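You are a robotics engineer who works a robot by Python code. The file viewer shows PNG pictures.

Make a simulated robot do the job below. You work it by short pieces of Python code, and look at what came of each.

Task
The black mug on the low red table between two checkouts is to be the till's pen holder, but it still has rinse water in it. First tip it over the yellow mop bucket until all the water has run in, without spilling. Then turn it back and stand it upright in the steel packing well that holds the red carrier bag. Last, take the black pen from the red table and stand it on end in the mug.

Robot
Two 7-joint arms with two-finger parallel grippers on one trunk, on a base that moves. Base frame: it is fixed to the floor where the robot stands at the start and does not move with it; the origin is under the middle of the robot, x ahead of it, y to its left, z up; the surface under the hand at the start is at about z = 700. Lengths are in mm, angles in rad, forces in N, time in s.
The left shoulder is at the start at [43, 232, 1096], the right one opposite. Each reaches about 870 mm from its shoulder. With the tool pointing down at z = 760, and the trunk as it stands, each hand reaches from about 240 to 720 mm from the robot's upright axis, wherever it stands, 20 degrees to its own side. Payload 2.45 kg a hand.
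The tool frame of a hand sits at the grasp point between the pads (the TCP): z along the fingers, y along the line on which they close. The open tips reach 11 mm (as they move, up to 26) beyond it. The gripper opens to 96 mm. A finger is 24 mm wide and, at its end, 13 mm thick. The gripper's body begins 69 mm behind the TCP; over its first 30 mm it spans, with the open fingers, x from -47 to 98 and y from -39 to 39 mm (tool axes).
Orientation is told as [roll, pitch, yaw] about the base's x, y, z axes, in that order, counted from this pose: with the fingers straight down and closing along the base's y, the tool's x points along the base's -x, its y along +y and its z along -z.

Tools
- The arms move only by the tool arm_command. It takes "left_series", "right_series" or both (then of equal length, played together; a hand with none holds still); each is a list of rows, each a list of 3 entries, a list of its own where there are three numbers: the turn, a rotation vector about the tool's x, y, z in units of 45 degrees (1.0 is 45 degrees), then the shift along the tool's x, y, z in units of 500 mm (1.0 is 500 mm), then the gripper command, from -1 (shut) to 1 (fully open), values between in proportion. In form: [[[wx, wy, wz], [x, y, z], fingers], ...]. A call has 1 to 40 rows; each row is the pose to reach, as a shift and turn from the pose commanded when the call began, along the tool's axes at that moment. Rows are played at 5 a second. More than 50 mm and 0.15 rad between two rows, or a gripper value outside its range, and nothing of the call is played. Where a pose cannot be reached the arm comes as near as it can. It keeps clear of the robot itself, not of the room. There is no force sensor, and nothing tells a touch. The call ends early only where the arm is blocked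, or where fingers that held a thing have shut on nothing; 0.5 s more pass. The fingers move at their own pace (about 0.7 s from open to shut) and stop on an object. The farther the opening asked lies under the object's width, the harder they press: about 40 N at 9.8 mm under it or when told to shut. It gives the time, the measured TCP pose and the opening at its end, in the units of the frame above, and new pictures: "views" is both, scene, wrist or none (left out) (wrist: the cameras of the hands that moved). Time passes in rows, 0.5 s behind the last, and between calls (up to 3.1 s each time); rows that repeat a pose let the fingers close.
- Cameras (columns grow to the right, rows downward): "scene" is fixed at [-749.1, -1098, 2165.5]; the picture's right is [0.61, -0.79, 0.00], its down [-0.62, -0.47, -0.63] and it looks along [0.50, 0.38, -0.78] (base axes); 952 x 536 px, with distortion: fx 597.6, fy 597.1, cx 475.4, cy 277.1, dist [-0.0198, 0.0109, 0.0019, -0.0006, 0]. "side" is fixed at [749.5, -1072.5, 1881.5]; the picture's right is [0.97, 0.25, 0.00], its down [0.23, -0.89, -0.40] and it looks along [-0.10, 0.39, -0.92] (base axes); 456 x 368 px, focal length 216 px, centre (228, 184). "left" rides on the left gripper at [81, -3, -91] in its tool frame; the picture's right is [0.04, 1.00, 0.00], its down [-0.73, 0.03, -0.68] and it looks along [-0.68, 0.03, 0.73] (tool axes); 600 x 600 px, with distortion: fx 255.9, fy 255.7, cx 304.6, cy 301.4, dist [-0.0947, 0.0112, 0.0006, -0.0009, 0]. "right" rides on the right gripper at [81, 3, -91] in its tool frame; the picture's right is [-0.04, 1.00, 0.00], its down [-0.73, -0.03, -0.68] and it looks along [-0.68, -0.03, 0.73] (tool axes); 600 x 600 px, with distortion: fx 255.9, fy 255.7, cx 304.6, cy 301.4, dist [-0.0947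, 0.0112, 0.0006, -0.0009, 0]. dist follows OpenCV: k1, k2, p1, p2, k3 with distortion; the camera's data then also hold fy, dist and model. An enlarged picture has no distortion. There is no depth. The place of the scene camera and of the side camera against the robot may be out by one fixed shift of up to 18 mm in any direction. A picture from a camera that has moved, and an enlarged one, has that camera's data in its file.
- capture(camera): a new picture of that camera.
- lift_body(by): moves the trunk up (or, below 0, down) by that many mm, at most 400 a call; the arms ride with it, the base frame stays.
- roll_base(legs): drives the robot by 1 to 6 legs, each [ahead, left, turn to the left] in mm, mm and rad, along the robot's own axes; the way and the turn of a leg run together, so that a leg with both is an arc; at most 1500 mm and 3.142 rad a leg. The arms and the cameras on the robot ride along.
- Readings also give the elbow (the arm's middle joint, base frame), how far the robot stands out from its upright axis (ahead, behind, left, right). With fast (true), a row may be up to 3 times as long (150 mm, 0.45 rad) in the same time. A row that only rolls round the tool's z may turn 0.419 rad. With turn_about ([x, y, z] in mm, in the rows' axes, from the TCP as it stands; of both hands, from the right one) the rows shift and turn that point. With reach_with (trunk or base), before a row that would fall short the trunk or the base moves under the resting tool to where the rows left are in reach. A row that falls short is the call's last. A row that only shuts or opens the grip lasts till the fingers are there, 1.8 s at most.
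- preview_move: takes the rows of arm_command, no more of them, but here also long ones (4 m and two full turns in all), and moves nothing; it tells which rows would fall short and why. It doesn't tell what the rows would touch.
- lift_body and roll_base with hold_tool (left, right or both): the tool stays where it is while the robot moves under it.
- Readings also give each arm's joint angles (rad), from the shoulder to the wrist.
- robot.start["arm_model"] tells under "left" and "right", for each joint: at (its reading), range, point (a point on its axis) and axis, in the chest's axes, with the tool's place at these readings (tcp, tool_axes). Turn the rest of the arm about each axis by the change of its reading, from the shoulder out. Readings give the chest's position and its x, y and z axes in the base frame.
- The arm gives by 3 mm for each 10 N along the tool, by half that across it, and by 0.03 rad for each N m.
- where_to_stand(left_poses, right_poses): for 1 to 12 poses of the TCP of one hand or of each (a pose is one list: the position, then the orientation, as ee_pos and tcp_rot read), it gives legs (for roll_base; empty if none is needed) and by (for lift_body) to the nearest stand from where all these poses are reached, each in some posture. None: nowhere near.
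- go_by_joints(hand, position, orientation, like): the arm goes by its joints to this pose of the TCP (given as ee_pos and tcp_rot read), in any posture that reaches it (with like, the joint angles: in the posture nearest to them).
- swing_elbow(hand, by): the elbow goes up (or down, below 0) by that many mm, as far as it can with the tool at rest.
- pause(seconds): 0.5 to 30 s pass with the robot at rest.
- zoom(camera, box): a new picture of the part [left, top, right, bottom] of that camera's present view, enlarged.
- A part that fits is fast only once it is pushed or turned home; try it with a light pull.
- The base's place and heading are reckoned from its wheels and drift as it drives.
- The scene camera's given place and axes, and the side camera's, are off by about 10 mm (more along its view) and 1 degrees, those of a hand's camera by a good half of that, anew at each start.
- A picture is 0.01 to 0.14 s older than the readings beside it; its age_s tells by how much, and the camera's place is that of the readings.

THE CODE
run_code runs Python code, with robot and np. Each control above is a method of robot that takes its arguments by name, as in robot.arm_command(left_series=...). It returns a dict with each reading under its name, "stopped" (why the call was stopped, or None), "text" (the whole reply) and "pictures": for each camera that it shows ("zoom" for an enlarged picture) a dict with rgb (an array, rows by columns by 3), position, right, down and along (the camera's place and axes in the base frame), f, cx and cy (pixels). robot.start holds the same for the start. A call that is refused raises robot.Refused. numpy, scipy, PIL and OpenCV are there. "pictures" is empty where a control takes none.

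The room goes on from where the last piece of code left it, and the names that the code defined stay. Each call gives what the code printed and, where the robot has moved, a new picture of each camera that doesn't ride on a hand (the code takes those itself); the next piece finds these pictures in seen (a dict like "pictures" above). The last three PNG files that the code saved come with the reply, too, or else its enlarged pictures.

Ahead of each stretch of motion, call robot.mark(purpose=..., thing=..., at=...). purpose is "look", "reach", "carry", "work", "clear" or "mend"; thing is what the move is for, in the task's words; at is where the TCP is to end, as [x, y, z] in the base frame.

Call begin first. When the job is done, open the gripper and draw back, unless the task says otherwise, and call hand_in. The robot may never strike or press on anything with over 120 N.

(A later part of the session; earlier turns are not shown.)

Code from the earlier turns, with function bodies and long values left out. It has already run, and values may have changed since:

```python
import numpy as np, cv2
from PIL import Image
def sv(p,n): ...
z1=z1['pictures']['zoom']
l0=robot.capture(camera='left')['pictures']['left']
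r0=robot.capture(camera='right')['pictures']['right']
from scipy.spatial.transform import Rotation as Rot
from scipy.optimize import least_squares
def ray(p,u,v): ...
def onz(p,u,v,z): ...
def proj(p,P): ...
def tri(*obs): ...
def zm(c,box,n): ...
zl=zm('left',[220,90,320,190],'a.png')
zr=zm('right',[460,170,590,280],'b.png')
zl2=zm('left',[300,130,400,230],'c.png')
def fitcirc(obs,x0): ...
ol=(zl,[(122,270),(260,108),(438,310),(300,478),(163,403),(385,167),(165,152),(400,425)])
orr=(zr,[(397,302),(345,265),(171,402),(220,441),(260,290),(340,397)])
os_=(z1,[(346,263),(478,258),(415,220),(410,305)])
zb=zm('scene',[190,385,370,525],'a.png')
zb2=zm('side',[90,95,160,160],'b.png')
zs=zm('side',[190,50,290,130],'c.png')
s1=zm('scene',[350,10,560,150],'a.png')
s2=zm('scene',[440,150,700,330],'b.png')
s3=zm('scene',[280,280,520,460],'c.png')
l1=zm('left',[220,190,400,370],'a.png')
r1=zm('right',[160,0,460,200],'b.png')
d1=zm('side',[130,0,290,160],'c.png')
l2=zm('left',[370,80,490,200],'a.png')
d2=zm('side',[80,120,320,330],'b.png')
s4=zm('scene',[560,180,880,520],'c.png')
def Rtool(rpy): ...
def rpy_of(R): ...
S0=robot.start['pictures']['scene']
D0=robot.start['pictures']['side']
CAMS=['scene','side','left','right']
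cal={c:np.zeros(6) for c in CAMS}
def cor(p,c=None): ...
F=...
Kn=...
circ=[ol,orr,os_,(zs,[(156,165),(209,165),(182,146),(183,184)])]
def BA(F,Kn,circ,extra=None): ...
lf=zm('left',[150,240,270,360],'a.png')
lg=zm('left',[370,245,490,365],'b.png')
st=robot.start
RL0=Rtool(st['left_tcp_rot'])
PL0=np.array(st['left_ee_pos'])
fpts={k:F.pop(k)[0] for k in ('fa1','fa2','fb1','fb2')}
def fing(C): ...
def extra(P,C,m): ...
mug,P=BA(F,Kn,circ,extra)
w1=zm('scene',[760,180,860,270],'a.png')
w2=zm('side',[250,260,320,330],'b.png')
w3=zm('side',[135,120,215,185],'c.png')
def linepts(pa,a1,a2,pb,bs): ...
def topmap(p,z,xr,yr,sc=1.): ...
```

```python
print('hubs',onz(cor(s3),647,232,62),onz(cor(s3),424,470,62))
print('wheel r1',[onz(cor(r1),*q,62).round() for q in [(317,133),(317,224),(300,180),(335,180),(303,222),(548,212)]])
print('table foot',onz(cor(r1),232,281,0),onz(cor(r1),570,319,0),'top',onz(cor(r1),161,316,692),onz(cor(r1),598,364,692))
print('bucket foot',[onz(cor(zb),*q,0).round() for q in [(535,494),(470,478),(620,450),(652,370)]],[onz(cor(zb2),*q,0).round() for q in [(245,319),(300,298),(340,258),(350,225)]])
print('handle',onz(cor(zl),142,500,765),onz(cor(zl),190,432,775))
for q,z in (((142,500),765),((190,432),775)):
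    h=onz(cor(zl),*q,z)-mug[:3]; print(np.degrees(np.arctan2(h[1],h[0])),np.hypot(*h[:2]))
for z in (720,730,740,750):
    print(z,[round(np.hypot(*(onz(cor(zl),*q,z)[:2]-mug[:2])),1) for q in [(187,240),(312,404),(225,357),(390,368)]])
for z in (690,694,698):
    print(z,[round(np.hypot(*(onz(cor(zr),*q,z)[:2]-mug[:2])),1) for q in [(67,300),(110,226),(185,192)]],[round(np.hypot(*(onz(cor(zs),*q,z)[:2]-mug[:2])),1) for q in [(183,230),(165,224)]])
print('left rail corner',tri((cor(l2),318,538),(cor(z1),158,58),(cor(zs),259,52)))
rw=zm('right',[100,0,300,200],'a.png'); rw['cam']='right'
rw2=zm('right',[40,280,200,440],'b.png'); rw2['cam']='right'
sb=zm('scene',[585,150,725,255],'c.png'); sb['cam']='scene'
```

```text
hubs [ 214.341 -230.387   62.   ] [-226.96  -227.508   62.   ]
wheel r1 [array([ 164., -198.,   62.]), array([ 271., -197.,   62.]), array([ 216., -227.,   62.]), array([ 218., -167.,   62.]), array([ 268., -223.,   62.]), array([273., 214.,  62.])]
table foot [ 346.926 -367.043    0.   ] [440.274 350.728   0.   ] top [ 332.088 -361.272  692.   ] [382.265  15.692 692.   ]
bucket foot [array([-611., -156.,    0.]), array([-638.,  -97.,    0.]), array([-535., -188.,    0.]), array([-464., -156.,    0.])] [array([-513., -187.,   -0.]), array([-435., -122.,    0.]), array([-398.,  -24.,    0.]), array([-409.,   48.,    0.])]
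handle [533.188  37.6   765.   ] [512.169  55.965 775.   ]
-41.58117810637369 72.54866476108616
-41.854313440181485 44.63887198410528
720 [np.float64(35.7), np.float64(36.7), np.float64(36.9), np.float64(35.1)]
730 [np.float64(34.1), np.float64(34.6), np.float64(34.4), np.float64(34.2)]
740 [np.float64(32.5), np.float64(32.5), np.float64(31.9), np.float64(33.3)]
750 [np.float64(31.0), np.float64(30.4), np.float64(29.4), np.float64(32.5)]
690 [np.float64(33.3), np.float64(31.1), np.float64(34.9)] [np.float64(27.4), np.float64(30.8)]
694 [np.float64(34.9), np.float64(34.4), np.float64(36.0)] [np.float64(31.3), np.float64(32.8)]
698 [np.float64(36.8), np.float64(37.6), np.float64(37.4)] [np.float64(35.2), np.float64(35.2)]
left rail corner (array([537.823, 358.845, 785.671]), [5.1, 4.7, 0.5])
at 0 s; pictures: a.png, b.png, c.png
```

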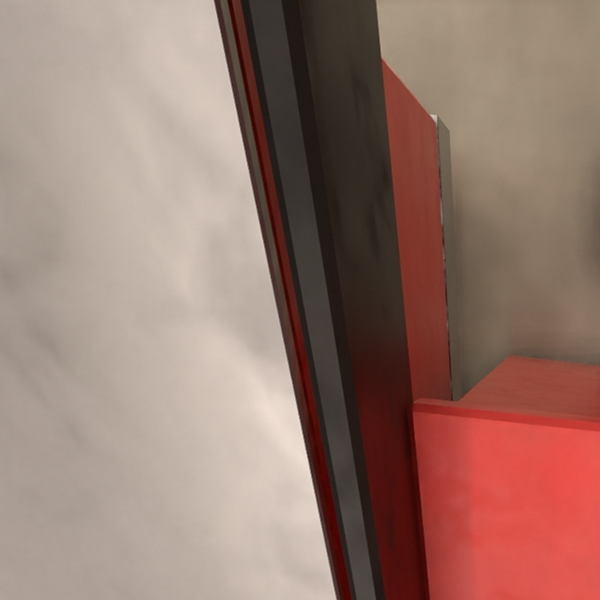

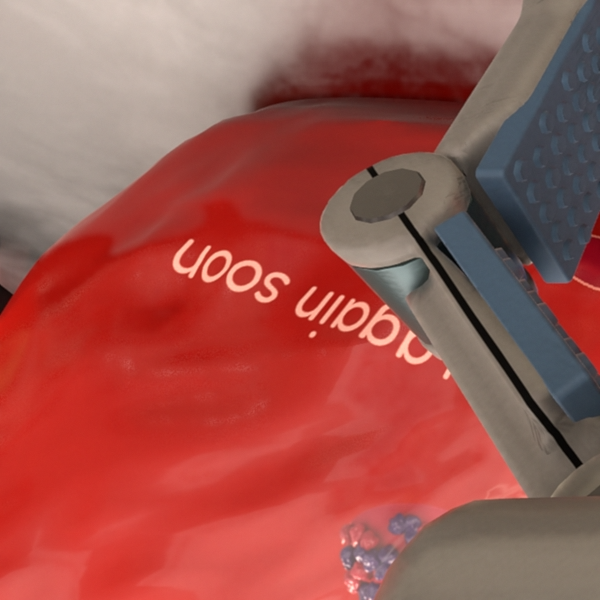

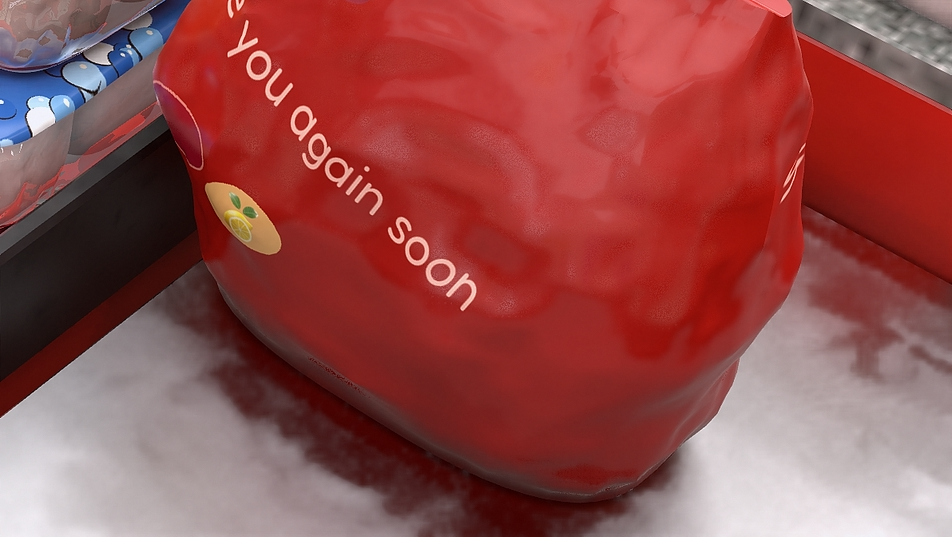

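```python
AM=robot.start['arm_model']
def rod(a,t):
    K=np.array([[0,-a[2],a[1]],[a[2],0,-a[0]],[-a[1],a[0],0]]); return np.eye(3)+np.sin(t)*K+(1-np.cos(t))*K@K
AMn={h:{k:np.array(v,float) for k,v in AM[h].items()} for h in AM}
for h in AMn: AMn[h]['axis']/=np.linalg.norm(AMn[h]['axis'],axis=1)[:,None]
def fk(h,q):
    m=AMn[h];R=np.eye(3);t=np.zeros(3);ax=[];pt=[]
    for i in range(7):
        ax.append(R@m['axis'][i]);pt.append(R@m['point'][i]+t)
        Ri=rod(m['axis'][i],q[i]-m['at'][i]); t=t+R@(m['point'][i]-Ri@m['point'][i]); R=R@Ri
    p=R@m['tcp']+t;ax=np.array(ax);pt=np.array(pt)
    return p,R@m['tool_axes'].T,np.r_[np.cross(ax,p-pt).T/300,ax.T],pt
CH0=(np.array(st['chest position']),np.array(st['chest axes']).T)
def Rz(a): return rod([0,0,1.],a)
def chest(x=0,y=0,hd=0,dz=0): return Rz(hd)@CH0[0]+[x,y,dz],Rz(hd)@CH0[1]
def ik(h,p,R,q,ch=CH0,it=40,ns=0.02):
    m=AMn[h];lo,hi=m['range'].T;q=np.array(q,float);pc=ch[1].T@(np.array(p)-ch[0]);Rc=ch[1].T@R
    for k in range(it):
        a,B,J,pt=fk(h,q);e=np.r_[(pc-a)/300,Rot.from_matrix(Rc@B.T).as_rotvec()]
        if np.linalg.norm(e)<1e-3 and k>2: break
        s=(2*q-lo-hi)/(hi-lo); W=np.diag(1/(1+4*s**8))
        Jp=W@J.T@np.linalg.inv(J@W@J.T+1e-3*np.eye(6))
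        d=Jp@e+(np.eye(7)-Jp@J)@(-ns*s**5*3)
        q=np.clip(q+d*min(1,.4/np.abs(d).max()),lo,hi)
    return q,np.linalg.norm(e),pt@ch[1].T+ch[0]
def grip(az,pitch,up=False):
    az,pitch=np.radians([az,pitch]);z=np.array([np.cos(az)*np.cos(pitch),np.sin(az)*np.cos(pitch),-np.sin(pitch)]);y=np.array([-np.sin(az),np.cos(az),0])*(-1 if up else 1)
    return np.c_[np.cross(y,z),y,z]
def lerp(a,b,n):
    rv=Rot.from_matrix(a[1].T@b[1]).as_rotvec()
    return [(np.array(a[0])+(np.array(b[0])-a[0])*s,a[1]@Rot.from_rotvec(rv*s).as_matrix()) for s in np.arange(1,n+1)/n]
def follow(h,path,q,ch=CH0):
    lo,hi=AMn[h]['range'].T;E=0;Q=[];PT=[]
    for p,R in path:
        q,e,pt=ik(h,p,R,q,ch);E=max(E,e);Q.append(q);PT.append(pt)
    Q=np.array(Q);return Q,E,np.minimum(Q-lo,hi-Q),np.array(PT)
PR0=np.array(st['right_ee_pos']);RR0=Rtool(st['right_tcp_rot']);qR0=np.array(st['right_joint angles']);qL0=np.array(st['left_joint angles'])
print(CH0[1]@fk('right',qR0)[0]+CH0[0])
G=np.array([479,86,755.])
for h,P0,R0,q0,azs in (('right',PR0,RR0,qR0,(0,10,20,60,75)),('left',PL0,RL0,qL0,(-20,-42,-70))):
  for az in azs:
    for pi_ in (30,45):
        Q,E,M,PT=follow(h,lerp((P0,R0),(G,grip(az,pi_)),15),q0)
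        print(h,az,pi_,'down',Q[-1].round(2),round(E,3),M[-1].min().round(2),PT[-1][3].round())
        q=Q[-1].copy();q[6]+=np.pi*(-np.sign(q[6]));q,e,pt=ik(h,G,grip(az,pi_,True),q);print('      up',q.round(2),round(e,3))
```

```text
[ 364.032 -263.34  1037.027]
right 0 30 down [ 1.6  -0.16 -2.24  1.73 -2.7   1.56 -0.83] 0.001 0.16 [ 375. -156. 1051.]
      up [ 1.61 -0.17 -2.25  1.73 -2.69  1.55  2.32] 0.0
right 0 45 down [ 1.55 -0.03 -2.04  1.73 -2.54  1.45 -1.08] 0.001 0.32 [ 380. -196. 1040.]
      up [ 1.57 -0.04 -2.05  1.73 -2.54  1.44  2.07] 0.0
right 10 30 down [ 1.62 -0.09 -2.27  1.81 -2.84  1.45 -0.88] 0.001 0.03 [ 381. -181. 1058.]
      up [ 1.65 -0.11 -2.3   1.81 -2.82  1.44  2.29] 0.0
right 10 45 down [ 1.53  0.05 -2.02  1.8  -2.64  1.35 -1.22] 0.001 0.22 [ 381. -225. 1033.]
      up [ 1.55  0.04 -2.04  1.8  -2.63  1.34  1.94] 0.0
right 20 30 down [ 1.79 -0.16 -2.46  1.87 -2.86  1.26 -0.71] 0.032 0.0 [ 379. -160. 1109.]
      up [ 1.77 -0.14 -2.44  1.87 -2.86  1.27  2.4 ] 0.043
right 20 45 down [ 1.49  0.15 -1.97  1.84 -2.72  1.24 -1.4 ] 0.001 0.14 [ 378. -257. 1019.]
      up [ 1.51  0.14 -2.    1.84 -2.71  1.22  1.77] 0.0
right 60 30 down [ 1.02  0.49 -1.5   1.83 -2.73  0.52 -2.52] 0.0 0.14 [ 294. -369.  903.]
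      up [ 0.97  0.49 -1.43  1.83 -2.68  0.54  0.53] 0.0
right 60 45 down [ 1.3   0.41 -1.71  1.81 -2.44  0.69 -2.47] 0.001 0.42 [ 345. -344.  973.]
      up [ 1.29  0.42 -1.69  1.81 -2.44  0.7   0.65] 0.0
right 75 30 down [ 1.39  0.46 -1.91  1.71 -2.32  0.12 -2.72] 0.0 0.28 [ 346. -361.  994.]
      up [ 1.38  0.46 -1.9   1.71 -2.28  0.13  0.38] 0.0
right 75 45 down [ 1.54  0.37 -1.98  1.71 -2.    0.36 -2.86] 0.001 0.14 [ 368. -332. 1039.]
      up [ 1.53  0.38 -1.96  1.71 -1.99  0.38  0.26] 0.0
left -20 30 down [ 0.03  0.2  -0.4   2.17 -2.86  0.97 -2.98] 0.332 0.0 [ 43. 287. 757.]
      up [-0.1  -0.32 -0.07  2.16 -2.86  1.   -0.54] 0.161
left -20 45 down [ 1.24  0.74 -1.72  2.15 -2.86  1.13 -1.76] 0.027 0.0 [287. 441. 975.]
      up [ 1.19  0.75 -1.67  2.15 -2.86  1.14  1.34] 0.028
left -42 30 down [ 0.62  0.86 -1.1   2.08 -2.86  0.58 -2.5 ] 0.001 0.01 [175. 472. 890.]
      up [ 0.54  0.83 -0.99  2.08 -2.8   0.61  0.53] 0.001
left -42 45 down [ 1.2   0.86 -1.64  2.09 -2.65  0.75 -2.27] 0.001 0.21 [260. 471. 981.]
      up [ 1.17  0.86 -1.6   2.09 -2.64  0.76  0.84] 0.0
left -70 30 down [ 1.63  0.81 -2.26  1.86 -2.19 -0.16 -2.84] 0.001 0.16 [ 295.  463. 1064.]
      up [ 1.63  0.81 -2.26  1.86 -2.2  -0.16  0.3 ] 0.0
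left -70 45 down [ 1.86  0.66 -2.45  1.9  -2.08  0.02 -2.75] 0.001 0.12 [ 325.  426. 1124.]
      up [ 1.86  0.66 -2.44  1.9  -2.05  0.02  0.36] 0.001
at 0 s; pictures: none, as the robot has not moved
```

```python
import time,itertools
t0=time.time()
MC=np.array([478.9,85.8]);ZR=791.5;ZT=695.
POUR=np.array([-488,62.])
def pourpath(az,pitch,beta,zg=755,Ts=np.arange(0,121,10),yaw=0):
    R0=grip(az,pitch);a=np.radians(az+beta);d=np.array([np.cos(a),np.sin(a),0]);ax=np.cross([0,0,1.],d)
    lip=40*d+[0,0,ZR-zg];out=[]
    for T in Ts:
        Rr=Rz(np.radians(yaw*T/120))@rod(ax,np.radians(T));zl_=350+97*max(0,np.cos(np.radians(T)))**1.5
        out.append((np.r_[POUR,zl_]-Rr@lip,Rr@R0))
    return out
res=[]
for pitch in (40,):
  Q,E,M,PT=follow('right',lerp((PR0,RR0),(G,grip(0,pitch)),10)+lerp((G,grip(0,pitch)),(np.array([480,-150,900.]),grip(-10,pitch)),6),qR0);qc=Q[-1]
  for (bx,by,hd) in ((0,200,-75),(0,200,-100),(0,200,-130)):
   for dz in (0,-150):
    ch=chest(bx,by,np.radians(hd),dz);c=(Rz(np.radians(hd))@[480,-150,900.+dz]+[bx,by,0],grip(hd-10,pitch))
    for az in (-100,-130,-160,-190):
      Q0,E0,M0,_=follow('right',lerp(c,pourpath(az,pitch,0)[0],10),qc,ch)
      if E0>.02: continue
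      for beta in (0,45,90,-110):
        Q,E,M,PT=follow('right',pourpath(az,pitch,beta),Q0[-1],ch)
        if E<.01: print(hd,dz,az,beta,'marg',M.min(0).round(2),M0.min().round(2),'travel',np.abs(np.diff(Q,axis=0)).sum().round(1),'wz',PT[:,5,2].min().round())
print(time.time()-t0)
```

```text
-75 -150 -190 45 marg [1.56 1.16 0.3  0.44 0.24 0.23 0.35] 0.0 travel 10.0 wz 434.0
-75 -150 -190 90 marg [1.64 0.93 0.28 0.55 0.19 0.07 1.01] 0.0 travel 6.9 wz 337.0
-100 -150 -190 0 marg [1.58 1.2  0.31 0.45 0.23 0.33 0.22] 0.1 travel 12.1 wz 474.0
4.48417854309082
at 0 s; pictures: none, as the robot has not moved
```

```python
def rows_of(cur,path,g):
    p0,R0=cur;gs=g if hasattr(g,'__len__') else [g]*len(path)
    return [[(Rot.from_matrix(R0.T@R).as_rotvec()/(np.pi/4)).tolist(),(R0.T@(np.array(p)-p0)/500).tolist(),float(gg)] for (p,R),gg in zip(path,gs)]
def torobot(path,bx,by,hd,dz):
    Rr=Rz(-np.radians(hd));return [(Rr@(np.array(p)-[bx,by,dz]),Rr@R) for p,R in path]
t0=time.time()
pitch=40
path=[(G,grip(0,pitch)),(np.array([480,-150,900.]),grip(-10,pitch))]+torobot(pourpath(-190,pitch,0,Ts=np.arange(0,121,20)),0,200,-100,-150)
r=robot.preview_move(right_series=rows_of((PR0,RR0),path,1));print(r,time.time()-t0)
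r=robot.preview_move(right_series=rows_of((PR0,RR0),path[:1],1));print(r,time.time()-t0)
```

```text
{'stopped': None, 'text': 'every row is in reach', 'every row is in reach': '', 'pictures': {}} 0.6233654022216797
{'stopped': None, 'text': 'every row is in reach', 'every row is in reach': '', 'pictures': {}} 0.9615752696990967
at 0 s; pictures: scene, side
```

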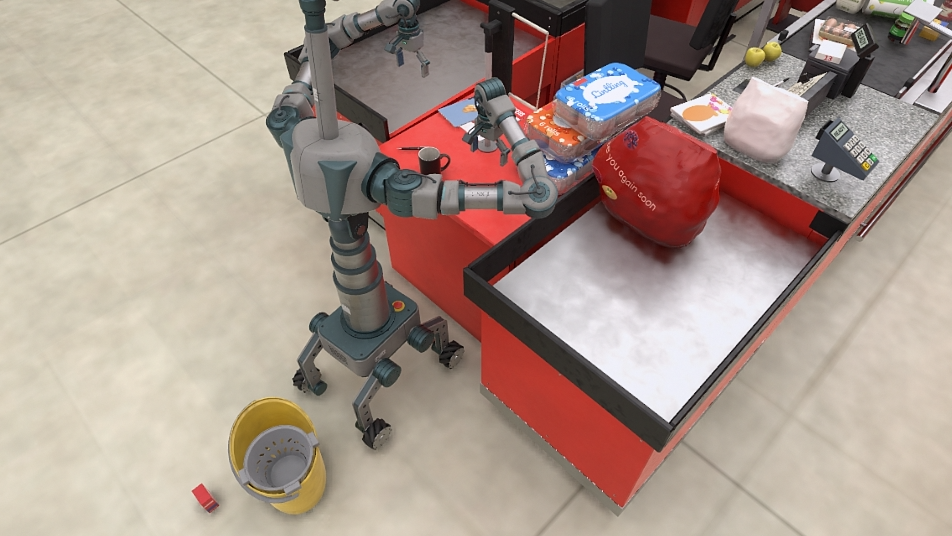

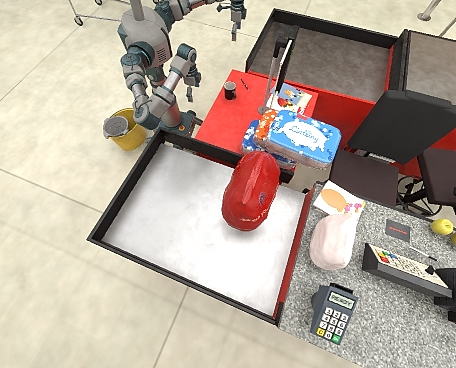

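```python
t0=time.time()
def prev(h,cur,path,g=1):
    try: return robot.preview_move(**{h+'_series':rows_of(cur,path,g)})['text']
    except robot.Refused as e: return 'REFUSED '+str(e)
pitch=35
for hd,dz in ((-100,-150),(-100,-240),(-125,-200)):
  for az in (-110,-140,-170,-200):
    o=[]
    for beta in (0,45,90,-110):
        path=[(G,grip(0,pitch)),(np.array([480,-150,900.]),grip(-10,pitch))]+torobot(pourpath(az,pitch,beta,Ts=np.arange(0,121,20)),0,200,hd,dz)
        t=prev('right',(PR0,RR0),path);o.append('ok' if t.startswith('every') else t[:38]);
        if not t.startswith('every'): last=t
    print(hd,dz,az,o)
print(last,time.time()-t0)
```

```text
-100 -150 -110 ['right hand would fall short: row 3, 4,', 'right hand would fall short: row 3, 4,', 'right hand would fall short: row 3, 4,', 'right hand would fall short: row 3, 4,']
-100 -150 -140 ['right hand would fall short: row 3, 4,', 'right hand would fall short: row 3, 4,', 'right hand would fall short: row 3, 4,', 'right hand would fall short: row 3, 4,']
-100 -150 -170 ['ok', 'right hand would fall short: row 3 (ro', 'right hand would fall short: row 3, 9 ', 'right hand would fall short: row 4, 5,']
-100 -150 -200 ['ok', 'right hand would fall short: row 9 (ro', 'right hand would fall short: row 9 (ro', 'right hand would fall short: row 8, 9 ']
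-100 -240 -110 ['right hand would fall short: row 3, 4,', 'right hand would fall short: row 3, 4,', 'right hand would fall short: row 3, 4,', 'right hand would fall short: row 3, 4,']
-100 -240 -140 ['right hand would fall short: row 3, 4,', 'right hand would fall short: row 3, 4,', 'right hand would fall short: row 3, 4,', 'right hand would fall short: row 3, 4,']
-100 -240 -170 ['ok', 'right hand would fall short: row 3 (ro', 'right hand would fall short: row 3, 4,', 'right hand would fall short: row 4, 5,']
-100 -240 -200 ['ok', 'ok', 'right hand would fall short: row 9 (ro', 'right hand would fall short: row 6, 7,']
-125 -200 -110 ['right hand would fall short: row 3, 4,', 'right hand would fall short: row 3, 4,', 'right hand would fall short: row 3, 4,', 'right hand would fall short: row 3, 4,']
-125 -200 -140 ['right hand would fall short: row 3, 4,', 'right hand would fall short: row 3, 4,', 'right hand would fall short: row 3, 4,', 'right hand would fall short: row 3, 4,']
-125 -200 -170 ['ok', 'ok', 'right hand would fall short: row 3, 8,', 'right hand would fall short: row 4, 5,']
-125 -200 -200 ['ok', 'right hand would fall short: row 9 (ro', 'right hand would fall short: row 8, 9 ', 'right hand would fall short: row 7, 8,']
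right hand would fall short: row 7, 8, 9 (row 7: joint 3, 6 at its end (1 is at the shoulder); short by 7.0 mm and 0.192 rad; the last pose is in reach with the trunk moved by -100.0 mm; with reach_with the robot looks for a place from which the rows are in reach) 100.28808426856995
at 0 s; pictures: scene, side
```

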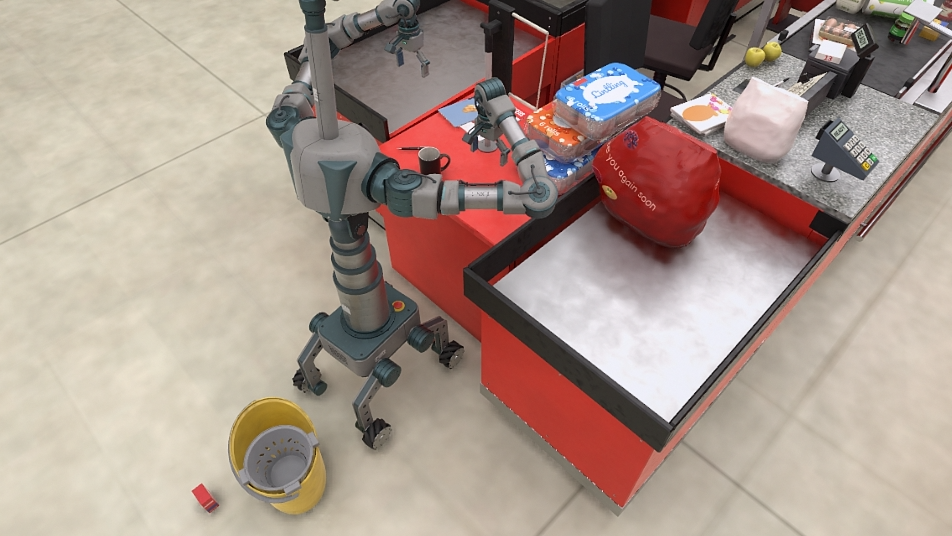

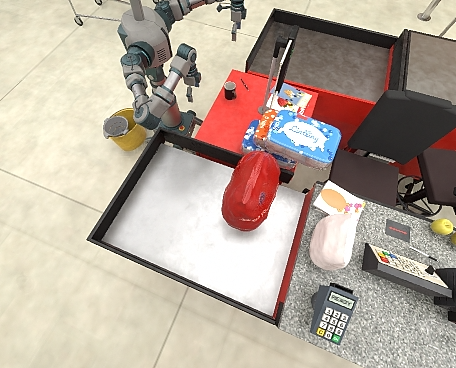

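```python
from scipy.interpolate import CubicSpline, PchipInterpolator
from scipy.spatial.transform import RotationSpline
def smooth(wps,vmax=42,wmax=0.13,nmin=3,ramp=2.5):
    Pp=np.array([w[0] for w in wps],float);Rs=Rot.from_matrix(np.array([w[1] for w in wps]))
    seg=np.maximum(np.linalg.norm(np.diff(Pp,axis=0),axis=1)/vmax,(Rs[:-1].inv()*Rs[1:]).magnitude()/wmax);u=np.r_[0,np.cumsum(np.maximum(seg,1e-3))]
    ps=CubicSpline(u,Pp,bc_type='natural');rs=RotationSpline(u,Rs)
    uu=np.linspace(0,u[-1],400);pp=ps(uu);rr=rs(uu)
    c=np.r_[0,np.cumsum(np.maximum(np.linalg.norm(np.diff(pp,axis=0),axis=1)/vmax,(rr[:-1].inv()*rr[1:]).magnitude()/wmax))]
    n=nmin
    while True:
        k=np.arange(n)+.5;v=np.minimum(1,np.minimum(k,n-k)/ramp)
        if v.sum()>=c[-1]:break
        n+=1
    ui=np.interp(np.cumsum(v)/v.sum()*c[-1],c,uu)
    return [(ps(x),rs(x).as_matrix()) for x in ui]
pitch=38;RG=grip(0,pitch);G=np.r_[MC,755.]
PRE=np.array([440,85.8,850.])
WELL=np.array([340,-620.])
carry=[(G+[-5,-5,90],RG),(np.array([440,-170,910.]),grip(-20,pitch))]
for hd,dz,az,beta in ((-95,-200,-200,15),(-95,-150,-200,15),(-95,-200,-185,0),(-80,-200,-200,15),(-62,-220,-215,20),(-110,-200,-200,15)):
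    pp=torobot(pourpath(az,pitch,beta,Ts=[0,40,80,120,80,40,0]),-5,0,hd,dz)
    over=(pp[0][0]+[0,0,150],pp[0][1])
    path=[(PRE,RG),(G,RG)]+carry+[over]+pp
    print(hd,dz,az,beta,prev('right',(PR0,RR0),path))
path=[(PRE,RG),(G,RG)]+carry+torobot([(np.r_[WELL,900],grip(-47,pitch)),(np.r_[WELL,750],grip(-47,pitch))],-5,0,-60,0)
print('well',prev('right',(PR0,RR0),path))
RP=grip(-52.3,118)
path=torobot([(np.array([520,0,950.]),grip(-55,105)),(np.array([575,199,800.]),RP),(np.array([580,193,720.]),RP),(np.array([560,180,860.]),RP),(np.array([520,-200,930.]),grip(-55,70)),(np.r_[WELL,940],grip(-65,28)),(np.r_[WELL,810],grip(-65,28))],-5,0,-60,0)
print('pen',prev('left',(PL0,RL0),path))
p1=smooth([(PR0,RR0),(np.array([420,-40,935.]),grip(0,58)),(PRE,RG)]);print(len(p1),prev('right',(PR0,RR0),p1))
print('sign',tri((cor(s1),786,384),(cor(d1),366,251)),tri((cor(s1),828,88),(cor(d1),413,95)),tri((cor(s1),683,323),(cor(zs),396,192)),tri((cor(s1),585,55),(cor(d1),388,84)))
```

```text
-95 -200 -200 15 right hand would fall short: row 5, 6, 7, 8, 9, 10, 11, 12 (row 5: joint 4 at its end (1 is at the shoulder); short by 535.0 mm and 1.466 rad; another posture of the arm reaches the last pose; with reach_with the robot looks for a place from which the rows are in reach)
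-95 -150 -200 15 right hand would fall short: row 5, 6, 7, 8, 9, 10, 11, 12 (row 5: joint 4 at its end (1 is at the shoulder); short by 548.0 mm and 1.466 rad; another posture of the arm reaches the last pose; with reach_with the robot looks for a place from which the rows are in reach)
-95 -200 -185 0 right hand would fall short: row 5, 6, 7, 8, 9, 10, 11, 12 (row 5: joint 4 at its end (1 is at the shoulder); short by 536.0 mm and 1.222 rad; another posture of the arm reaches the last pose; with reach_with the robot looks for a place from which the rows are in reach)
-80 -200 -200 15 right hand would fall short: row 5, 6, 7, 8, 9, 10, 11, 12 (row 5: joint 4 at its end (1 is at the shoulder); short by 624.0 mm and 1.745 rad; another posture of the arm reaches the last pose; with reach_with the robot looks for a place from which the rows are in reach)
-62 -220 -215 20 right hand would fall short: row 5, 6, 7, 8, 9, 10, 11, 12 (row 5: joint 4 at its end (1 is at the shoulder); short by 708.0 mm and 2.339 rad; another posture of the arm reaches the last pose; with reach_with the robot looks for a place from which the rows are in reach)
-110 -200 -200 15 right hand would fall short: row 5, 6, 7, 8, 9, 10, 11 (row 5: joint 4 at its end (1 is at the shoulder); short by 435.0 mm and 1.187 rad; another posture of the arm reaches the last pose; with reach_with the robot looks for a place from which the rows are in reach)
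well every row is in reach
pen left hand would fall short: row 2, 3, 4 (row 2: joint 7 at its end (1 is at the shoulder); short by 47.0 mm and 0.035 rad; another posture of the arm reaches the last pose; with reach_with the robot looks for a place from which the rows are in reach)
12 every row is in reach
sign (array([ 774.314, -168.817,  919.179]), [1.6, 1.6]) (array([ 780.139, -163.427, 1250.179]), [43.0, 43.0]) (array([791.187, -38.06 , 924.539]), [0.5, 0.5]) (array([ 738.297,   39.707, 1185.769]), [0.6, 0.6])
at 0 s; pictures: scene, side
```

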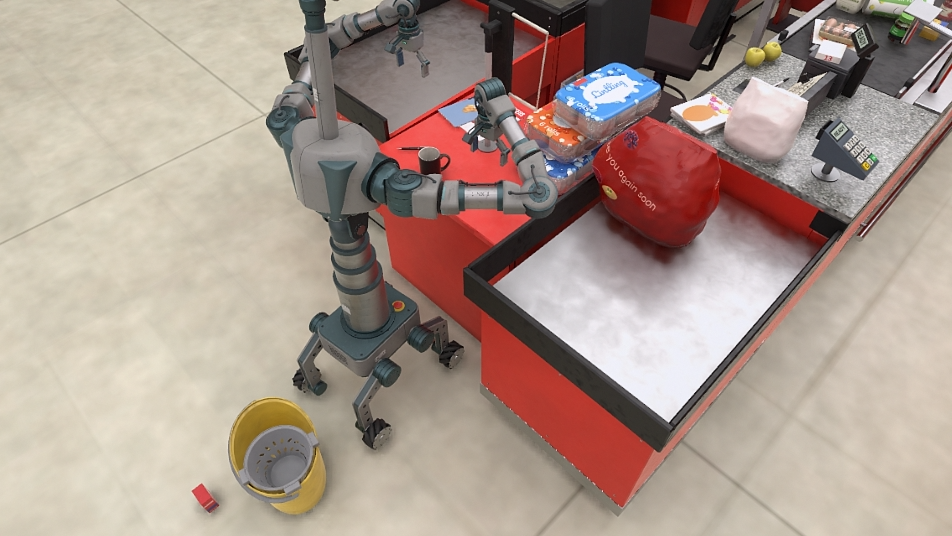

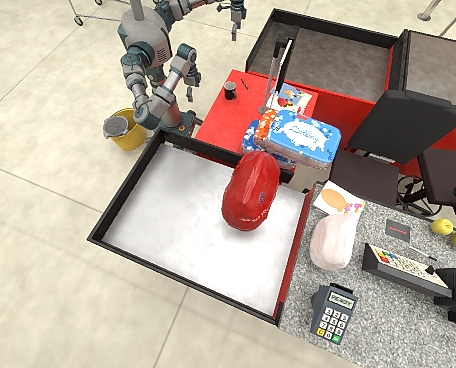

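```python
carry=[(G+[-5,-5,90],RG),(np.array([500,-200,900.]),grip(-15,pitch))]
for hd,dz,az,beta in ((-95,-200,-200,15),(-95,-150,-200,15),(-95,-200,-185,0),(-80,-200,-200,15),(-110,-200,-200,15)):
    pp=torobot(pourpath(az,pitch,beta,Ts=[0,40,80,120,80,40,0]),-5,0,hd,dz)
    path=[(PRE,RG),(G,RG)]+carry+[(np.array([330,-500,780.]),grip(-60,pitch))]+pp
    print(hd,dz,az,beta,prev('right',(PR0,RR0),path))
    Q,E,M,PT=follow('right',smooth([(PR0,RR0)]+path[:-3],vmax=70,wmax=.2),qR0);print('   ',round(E,3),M[3:].min(0).round(2),Q[-1].round(2),PT[-1][3].round())
for hd in (-50,-60):
  for up,tilt in ((False,118),(False,110),(True,118)):
    RP=grip(-52.3,tilt,up)
    mid=grip(-55,105) if not up else grip(35,95)
    path=torobot([(np.array([520,-50,980.]),mid),(np.array([575,199,800.]),RP),(np.array([580,193,720.]),RP),(np.array([560,180,860.]),RP),(np.array([520,-200,930.]),grip(-55,70,up)),(np.r_[WELL,940],grip(-65,tilt-90,up)),(np.r_[WELL,810],grip(-65,tilt-90,up))],-5,0,hd,0)
    print('pen',hd,up,tilt,prev('left',(PL0,RL0),path))
    c=(PL0,RL0);q=qL0
    for w in path:
        Q,E,M,PT=follow('left',lerp(c,w,8),q);q=Q[-1];c=w;print('    ',q.round(2),round(E,3),(Rz(np.radians(hd))@PT[-1][3]).round())
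```

```text
-95 -200 -200 15 right hand would fall short: row 5, 6, 7, 8, 11, 12 (row 5: joint 3, 5 at its end (1 is at the shoulder); short by 37.0 mm and 0.07 rad; another posture of the arm reaches the last pose; with reach_with the robot looks for a place from which the rows are in reach)
    0.162 [0.91 0.26 0.15 0.13 0.   0.07 0.04] [-0.09  1.29 -1.35  1.05 -0.27  1.45 -2.96] [  25. -556.  975.]
-95 -150 -200 15 right hand would fall short: row 5, 6, 7, 8, 12 (row 5: joint 3, 5 at its end (1 is at the shoulder); short by 37.0 mm and 0.07 rad; another posture of the arm reaches the last pose; with reach_with the robot looks for a place from which the rows are in reach)
    0.171 [0.79 0.26 0.14 0.14 0.   0.12 0.15] [-0.25  1.03 -0.84  0.74 -0.63  1.62 -2.85] [  -7. -517.  907.]
-95 -200 -185 0 right hand would fall short: row 5, 6, 7, 8, 9, 10 (row 5: joint 3, 5 at its end (1 is at the shoulder); short by 37.0 mm and 0.07 rad; another posture of the arm reaches the last pose; with reach_with the robot looks for a place from which the rows are in reach)
    0.584 [0.91 0.26 0.   0.12 0.   0.04 1.64] [ 0.43  1.24 -2.3   1.04 -2.8  -1.48 -0.3 ] [  66. -552.  964.]
-80 -200 -200 15 right hand would fall short: row 5, 6, 7, 8, 9, 10, 11, 12 (row 5: joint 3, 5 at its end (1 is at the shoulder); short by 37.0 mm and 0.07 rad; another posture of the arm reaches the last pose; with reach_with the robot looks for a place from which the rows are in reach)
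    0.744 [0.27 0.26 0.   0.13 0.   0.04 1.64] [ 0.04  1.11 -2.25  0.9  -2.61 -1.58 -0.32] [  12. -531.  924.]
-110 -200 -200 15 right hand would fall short: row 5, 6 (row 5: joint 3, 5 at its end (1 is at the shoulder); short by 37.0 mm and 0.07 rad; another posture of the arm reaches the last pose; with reach_with the robot looks for a place from which the rows are in reach)
    0.158 [0.92 0.26 0.1  0.14 0.   0.09 0.27] [ 0.6   1.23 -1.79  1.06 -0.47  1.51 -2.73] [ 103. -548.  968.]
pen -50 False 118 left hand would fall short: row 2, 3 (row 2: joint 7 at its end (1 is at the shoulder); short by 22.0 mm and 0.017 rad; another posture of the arm reaches the last pose; with reach_with the robot looks for a place from which the rows are in reach)
     [ 2.12  1.25 -1.84  1.96 -1.23  1.87 -2.49] 0.001 [ 528.  222. 1147.]
     [ 1.28  1.72 -1.57  1.84 -1.58  1.67 -3.  ] 0.061 [ 455.  351. 1104.]
     [ 0.54  1.59 -1.04  1.7  -1.59  1.45 -3.  ] 0.06 [ 481.  320. 1085.]
     [ 0.67  1.82 -0.91  1.94 -1.42  1.68 -3.  ] 0.047 [ 453.  346. 1157.]
     [ 1.17  1.01 -0.86  2.1  -1.94  1.7  -2.32] 0.0 [ 537.  152. 1015.]
     [ 1.59 -0.   -1.63  1.22 -2.67  1.   -1.8 ] 0.001 [ 400. -166. 1065.]
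     [ 1.6  -0.14 -2.12  1.03 -2.72  0.77 -1.34] 0.001 [ 362. -188. 1053.]
pen -50 False 110 left hand would fall short: row 2, 3 (row 2: joint 7 at its end (1 is at the shoulder); short by 24.0 mm and 0.017 rad; another posture of the arm reaches the last pose; with reach_with the robot looks for a place from which the rows are in reach)
     [ 2.12  1.25 -1.84  1.96 -1.23  1.87 -2.49] 0.001 [ 528.  222. 1147.]
     [ 1.24  1.8  -1.54  1.91 -1.58  1.52 -3.  ] 0.073 [ 436.  369. 1118.]
     [ 0.56  1.68 -1.12  1.78 -1.57  1.25 -3.  ] 0.07 [ 472.  331. 1112.]
     [ 1.01  1.86 -1.19  2.01 -1.47  1.6  -3.  ] 0.047 [ 430.  370. 1150.]
     [ 1.3   1.06 -1.03  2.1  -1.9   1.62 -2.29] 0.0 [ 541.  160. 1041.]
     [ 1.69 -0.01 -1.86  1.26 -2.8   0.95 -1.49] 0.001 [ 400. -168. 1092.]
     [ 1.65 -0.22 -2.35  1.04 -2.86  0.8  -0.98] 0.002 [ 344. -198. 1066.]
pen -50 True 118 every row is in reach
     [ 2.04  1.42 -1.68  2.11 -1.32  1.7  -0.95] 0.001 [ 510.  271. 1123.]
     [ 1.56  1.72 -1.81  1.83 -1.61  1.71  0.08] 0.0 [ 452.  355. 1092.]
     [ 1.29  1.59 -1.78  1.7  -1.61  1.46  0.08] 0.0 [ 480.  321. 1082.]
     [ 1.27  1.76 -1.39  1.94 -1.51  1.82  0.15] 0.0 [ 448.  358. 1115.]
     [ 1.47  1.1  -1.23  2.1  -1.85  1.53  0.88] 0.0 [ 544.  165. 1068.]
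     [ 1.64 -0.01 -1.69  1.22 -2.64  0.98  1.39] 0.0 [ 399. -168. 1078.]
     [ 1.59 -0.14 -2.11  1.03 -2.72  0.77  1.8 ] 0.0 [ 362. -187. 1052.]
pen -60 False 118 left hand would fall short: row 2, 3, 4 (row 2: joint 7 at its end (1 is at the shoulder); short by 43.0 mm and 0.035 rad; another posture of the arm reaches the last pose; with reach_with the robot looks for a place from which the rows are in reach)
     [ 2.16  1.54 -1.8   2.09 -1.26  1.99 -2.44] 0.001 [ 537.  216. 1109.]
     [ 1.2   1.98 -1.64  1.89 -1.53  1.52 -3.  ] 0.108 [ 456.  326. 1144.]
     [ 1.04  1.81 -1.71  1.76 -1.53  1.28 -3.  ] 0.104 [ 494.  287. 1124.]
     [ 1.23  2.04 -1.48  2.   -1.47  1.69 -3.  ] 0.081 [ 441.  337. 1155.]
     [ 1.37  1.38 -1.14  2.23 -1.82  1.49 -2.22] 0.0 [ 554.  165. 1081.]
     [ 1.62  0.25 -1.66  1.43 -2.69  1.1  -1.7 ] 0.001 [ 438. -188. 1074.]
     [ 1.65  0.1  -2.15  1.27 -2.77  0.9  -1.22] 0.0 [ 399. -216. 1071.]
pen -60 False 110 left hand would fall short: row 2, 3, 4 (row 2: joint 7 at its end (1 is at the shoulder); short by 57.0 mm and 0.017 rad; another posture of the arm reaches the last pose; with reach_with the robot looks for a place from which the rows are in reach)
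     [ 2.16  1.54 -1.8   2.09 -1.26  1.99 -2.44] 0.001 [ 537.  216. 1109.]
     [ 1.23  2.06 -1.66  1.96 -1.55  1.39 -3.  ] 0.129 [ 434.  344. 1153.]
     [ 1.02  1.89 -1.72  1.84 -1.54  1.12 -3.  ] 0.124 [ 479.  302. 1141.]
     [ 1.35  2.12 -1.54  2.06 -1.51  1.61 -3.  ] 0.088 [ 415.  359. 1148.]
     [ 1.45  1.39 -1.23  2.23 -1.81  1.48 -2.22] 0.0 [ 554.  166. 1086.]
     [ 1.72  0.23 -1.89  1.47 -2.82  1.07 -1.41] 0.001 [ 435. -192. 1102.]
     [ 1.73 -0.02 -2.41  1.28 -2.86  0.94 -0.87] 0.014 [ 370. -232. 1092.]
pen -60 True 118 left hand would fall short: row 2, 3, 4, 5, 6 (row 2: joint 6, 7 at its end (1 is at the shoulder); short by 195.0 mm and 2.88 rad; another posture of the arm reaches the last pose; with reach_with the robot looks for a place from which the rows are in reach)
     [ 2.05  1.7  -1.61  2.21 -1.34  1.81 -0.93] 0.001 [ 512.  263. 1090.]
     [ 1.36  1.99 -1.73  1.89 -1.57  1.59  0.03] 0.0 [ 450.  334. 1126.]
     [ 1.14  1.82 -1.79  1.76 -1.54  1.31  0.05] 0.0 [ 491.  292. 1119.]
     [ 1.04  2.05 -1.37  2.   -1.42  1.59  0.08] 0.0 [ 445.  326. 1181.]
     [ 1.18  1.36 -0.93  2.23 -1.84  1.54  0.91] 0.0 [ 554.  163. 1067.]
     [ 1.58  0.25 -1.6   1.43 -2.72  1.12  1.4 ] 0.001 [ 438. -187. 1061.]
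     [ 1.64  0.1  -2.13  1.27 -2.78  0.9   1.9 ] 0.001 [ 401. -214. 1067.]
at 0 s; pictures: scene, side
```

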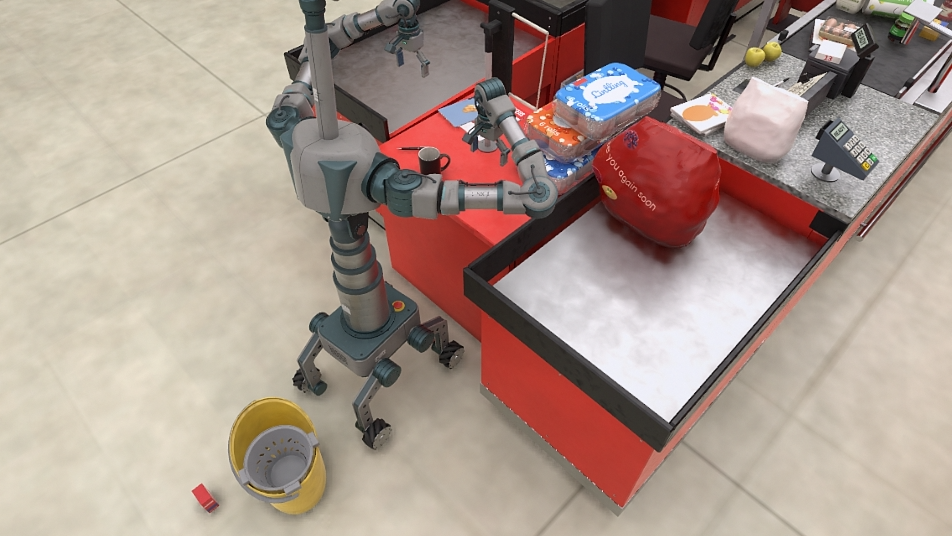

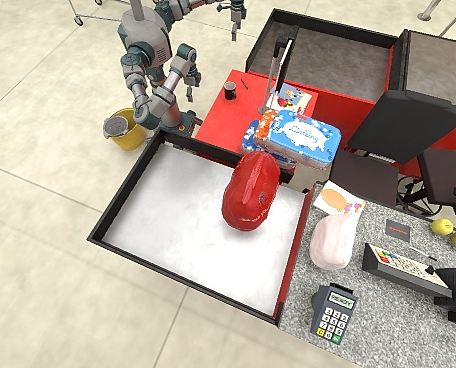

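```python
def pourpath(az,pitch,beta,up=False,zg=755,Ts=np.arange(0,121,10)):
    R0=grip(az,pitch,up);a=np.radians(az+beta);d=np.array([np.cos(a),np.sin(a),0]);ax=np.cross([0,0,1.],d)
    lip=40*d+[0,0,ZR-zg];out=[]
    for T in Ts:
        Rr=rod(ax,np.radians(T));zl_=350+97*max(0,np.cos(np.radians(T)))**1.5
        out.append((np.r_[POUR,zl_]-Rr@lip,Rr@R0))
    return out
t0=time.time();out=[]
for up in (True,False):
  RGu=grip(0,pitch,up)
  Q,E,M,PT=follow('right',lerp((PR0,RR0),(G,RG),10),qR0);qg=Q[-1].copy();qg[6]+=np.pi*up
  for caz in (0,25):
   cp=(np.array([480,-170,900.]),grip(caz,pitch,up))
   Qc,Ec,Mc,_=follow('right',lerp((G,RGu),cp,6),qg)
   for bx,by,hd in ((-5,0,-95),(-5,0,-112),(0,200,-110)):
    for dz in (-200,):
     for azr in (-10,-30,-50,-70,-90):
      az=hd+azr
      p0=torobot(pourpath(az,pitch,0,up),bx,by,hd,dz)[0]
      mid=lerp(cp,p0,2)[0];mid[0][:2]*=520/np.linalg.norm(mid[0][:2])
      Q0,E0,M0,_=follow('right',smooth([cp,mid,p0],vmax=80,wmax=.2,ramp=.5),Qc[-1])
      if E0>.01: continue
      for beta in (0,45,90):
        Q,E,M,PT=follow('right',torobot(pourpath(az,pitch,beta,up),bx,by,hd,dz),Q0[-1])
        if E<.01: out.append((round(min(M.min(),M0.min()),2),up,caz,by,hd,az,beta,'travel',np.abs(np.diff(Q0,axis=0)).sum().round(1),np.abs(np.diff(Q,axis=0)).sum().round(1),'wz',PT[:,5,2].min().round(),Q[0].round(1),Q[-1].round(1)))
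for o in sorted(out,key=lambda o:-o[0])[:45]: print(*o)
print(time.time()-t0)
```

```text
0.11 False 0 200 -110 -200 0 travel 3.3 10.2 wz 680.0 [ 1.2  0.7 -2.2  1.9 -2.4  1.8  0. ] [ 0.6  1.1 -1.5  1.  -0.2  1.3 -2.6]
0.03 True 0 200 -110 -200 0 travel 3.4 9.6 wz 680.0 [ 0.9  0.8 -1.8  1.9 -2.6  1.9  3. ] [ 0.5  1.1 -1.3  1.  -0.4  1.4  0.6]
0.0 True 0 200 -110 -180 0 travel 3.0 9.9 wz 680.0 [ 1.   0.8 -2.1  2.  -2.8  1.9  2.9] [ 0.8  1.  -1.7  0.8 -0.4  1.6  0.5]
0.0 True 0 200 -110 -180 45 travel 3.0 8.0 wz 639.0 [ 1.   0.9 -2.2  2.1 -2.9  1.9  2.9] [ 1.   0.4 -2.2  0.5 -1.2  2.   0.6]
0.0 True 25 200 -110 -120 0 travel 8.3 10.3 wz 680.0 [-0.7  0.1  0.4  2.1 -2.6  0.4 -0.2] [ 0.9  0.7 -1.5  0.8 -1.4  2.   0.2]
0.0 True 25 200 -110 -120 90 travel 8.3 7.7 wz 539.0 [-0.7  0.3  0.4  2.  -2.6  0.4 -0.1] [-0.3 -0.   0.2  1.3 -2.5 -1.1 -2.4]
0.0 False 0 200 -110 -180 0 travel 3.0 10.4 wz 680.0 [ 1.2  0.8 -2.3  2.  -2.7  1.8 -0.1] [ 0.8  1.  -1.7  0.8 -0.4  1.6 -2.6]
0.0 False 0 200 -110 -180 45 travel 3.0 8.2 wz 639.0 [ 1.2  0.8 -2.4  2.1 -2.8  1.8 -0.1] [ 1.   0.4 -2.2  0.5 -1.2  2.  -2.6]
7.4127702713012695
at 0 s; pictures: none, as the robot has not moved
```

```python
def rollpour(az,pitch,up=False,zg=755,ths=np.arange(0,151,10),pend=24,tgt=None,zlip=345):
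    tgt=POUR if tgt is None else tgt
    R0=grip(az,pitch,up);ut=R0.T@[0,0,1.];out=[];info=[]
    def ori(th): return grip(az,pitch+(pend-pitch)*np.clip((th-40)/110,0,1),up)@Rz(-np.radians(th))
    def lipof(R):
        u=R@ut;g=np.array([0,0,-1.]);d=g-u*(g@u);return (ZR-zg)*u+40*d/np.linalg.norm(d),u
    for th in ths:
        R=ori(th);lip,u=lipof(ori(max(th,55)))
        zl_=zlip+97*max(0,u[2])**1.5
        out.append((np.r_[tgt,zl_]-lip+[0,0,max(0,55-th)*.4],R));u=R@ut;info.append((th,np.degrees(np.arccos(np.clip(u[2],-1,1))),np.degrees(np.arctan2(u[1],u[0]))))
    return out,np.array(info)
print(rollpour(-200,38)[1].round().T)
t0=time.time()
for bx,by,hd,dz in ((-5,0,-95,0),(-5,0,-95,-150),(-5,0,-112,-150),(0,200,-110,0),(0,200,-110,-150),(0,200,-130,-150),(0,330,-110,-150)):
  for az in (-170,-200,-230):
    pp=torobot(rollpour(az,pitch,ths=[0,50,100,150,100,50,0])[0],bx,by,hd,dz)
    cp=(np.array([480,-170,900.]),grip(-30,pitch))
    mid=lerp(cp,pp[0],2)[0];mid[0][:2]*=520/np.linalg.norm(mid[0][:2])
    path=[(PRE,RG),(G,RG),(G+[-5,-5,90],RG),cp,mid]+pp
    Q,E,M,PT=follow('right',smooth([(PR0,RR0)]+path[:-3],vmax=70,wmax=.2),qR0)
    print(bx,by,hd,dz,az,prev('right',(PR0,RR0),path)[:130]);print('     ',round(E,3),M[3:].min(0).round(2),Q[-1].round(2),PT[-1][3].round())
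```

```text
[[   0.   10.   20.   30.   40.   50.   60.   70.   80.   90.  100.  110.  120.  130.  140.  150.]
 [   0.    8.   16.   24.   31.   39.   47.   55.   63.   71.   79.   86.   94.  100.  106.  112.]
 [-150. -107. -104. -101.  -97.  -92.  -88.  -84.  -80.  -76.  -72.  -68.  -63.  -58.  -52.  -45.]]
-5 0 -95 0 -170 right hand would fall short: row 5, 6, 7, 8, 11, 12 (row 5: joint 3, 5 at its end (1 is at the shoulder); short by 139.0 mm and 0.
      0.291 [0.92 0.26 0.   0.16 0.   0.28 0.8 ] [ 0.21  0.39 -2.45  0.78 -2.75  1.45 -2.2 ] [  53. -347.  771.]
-5 0 -95 0 -200 every row is in reach
      0.023 [0.92 0.26 0.12 0.18 0.   0.24 0.73] [ 0.32  0.48 -2.22  0.88 -2.45  1.35 -2.27] [  91. -373.  785.]
-5 0 -95 0 -230 every row is in reach
      0.001 [0.92 0.26 0.22 0.18 0.29 0.2  0.57] [ 0.36  0.55 -2.    0.8  -2.06  1.25 -2.43] [ 106. -391.  796.]
-5 0 -95 -150 -170 right hand would fall short: row 5, 6, 7, 8, 9, 10, 11, 12 (row 5: joint 4 at its end (1 is at the shoulder); short by 214.0 mm an
      0.554 [0.93 0.26 0.   0.01 0.   0.11 0.95] [ 0.52  0.73 -2.57  1.67 -2.86  1.9  -2.06] [ 126. -452.  843.]
-5 0 -95 -150 -200 every row is in reach
      0.073 [0.93 0.26 0.09 0.09 0.   0.13 0.93] [ 0.57  0.89 -2.29  1.73 -2.58  1.72 -2.07] [ 129. -485.  877.]
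-5 0 -95 -150 -230 every row is in reach
      0.001 [0.93 0.26 0.21 0.18 0.32 0.1  0.87] [ 0.57  1.02 -2.04  1.68 -2.21  1.53 -2.14] [ 120. -512.  908.]
-5 0 -112 -150 -170 right hand would fall short: row 5, 6, 7, 8, 9, 10, 11, 12 (row 5: joint 3, 4, 5 at its end (1 is at the shoulder); short by 64.0 
      0.471 [0.92 0.26 0.   0.09 0.   0.11 0.67] [ 0.81  0.7  -2.57  1.73 -2.86  1.9  -2.34] [ 200. -443.  872.]
-5 0 -112 -150 -200 every row is in reach
      0.039 [0.92 0.26 0.09 0.16 0.   0.16 0.68] [ 0.82  0.79 -2.39  1.72 -2.65  1.81 -2.32] [ 193. -464.  889.]
-5 0 -112 -150 -230 every row is in reach
      0.001 [0.92 0.26 0.22 0.18 0.32 0.13 0.69] [ 0.84  0.86 -2.17  1.63 -2.24  1.7  -2.31] [ 192. -478.  904.]
0 200 -110 0 -170 right hand would fall short: row 6 (row 6: joint 3, 5 at its end (1 is at the shoulder); short by 150.0 mm and 0.122 rad; another 
      0.045 [0.91 0.26 0.   0.18 0.   0.28 0.32] [ 0.64  0.27 -2.48  0.73 -2.76  1.34 -2.68] [ 192. -309.  795.]
0 200 -110 0 -200 every row is in reach
      0.004 [0.91 0.26 0.23 0.18 0.26 0.27 0.07] [ 0.56  0.1  -2.22  0.25 -2.37  1.26 -2.93] [ 176. -246.  779.]
0 200 -110 0 -230 right hand would fall short: row 8, 9, 10, 11 (row 8: the arm is stretched; short by 7.0 mm and 0.157 rad; another posture of the 
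      0.127 [0.91 0.26 0.28 0.18 0.31 0.24 0.17] [ 0.72  0.21 -2.17  0.43 -1.94  1.44 -2.83] [ 194. -226.  787.]
0 200 -110 -150 -170 right hand would fall short: row 6, 7, 8, 10, 11, 12 (row 6: joint 3, 5 at its end (1 is at the shoulder); short by 136.0 mm and 0
      0.112 [0.92 0.26 0.   0.18 0.   0.25 0.37] [ 1.07  0.58 -2.56  1.64 -2.82  1.76 -2.63] [ 271. -409.  907.]
0 200 -110 -150 -200 every row is in reach
      0.001 [0.91 0.26 0.22 0.18 0.32 0.2  0.41] [ 1.06  0.57 -2.33  1.49 -2.38  1.75 -2.59] [ 275. -400.  904.]
0 200 -110 -150 -230 every row is in reach
      0.001 [0.92 0.26 0.28 0.18 0.32 0.18 0.42] [ 1.05  0.55 -2.18  1.23 -1.96  1.73 -2.58] [ 280. -392.  903.]
0 200 -130 -150 -170 right hand would fall short: row 6, 7, 8, 9, 10, 11, 12 (row 6: joint 3, 5 at its end (1 is at the shoulder); short by 37.0 mm and
      0.077 [0.9  0.26 0.   0.18 0.   0.28 0.15] [ 1.17  0.3  -2.57  1.49 -2.86  1.64 -2.86] [ 321. -321.  913.]
0 200 -130 -150 -200 every row is in reach
      0.001 [0.9  0.26 0.16 0.18 0.31 0.26 0.18] [ 1.14  0.22 -2.41  1.25 -2.4   1.7  -2.83] [ 321. -289.  902.]
0 200 -130 -150 -230 every row is in reach
      0.001 [0.91 0.26 0.31 0.18 0.32 0.22 0.15] [ 1.08  0.13 -2.25  0.86 -2.03  1.75 -2.85] [ 315. -255.  886.]
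0 330 -110 -150 -170 every row is in reach
      0.001 [0.91 0.26 0.07 0.18 0.09 0.28 0.17] [ 1.17  0.42 -2.49  1.39 -2.66  1.6  -2.83] [ 311. -356.  918.]
0 330 -110 -150 -200 every row is in reach
      0.001 [0.91 0.26 0.26 0.18 0.3  0.23 0.15] [ 1.12  0.33 -2.31  1.09 -2.23  1.65 -2.85] [ 313. -325.  903.]
0 330 -110 -150 -230 every row is in reach
      0.001 [0.92 0.26 0.31 0.18 0.3  0.2  0.03] [ 1.03  0.19 -2.15  0.55 -1.89  1.72 -2.98] [ 304. -275.  875.]
at 0 s; pictures: scene, side
```

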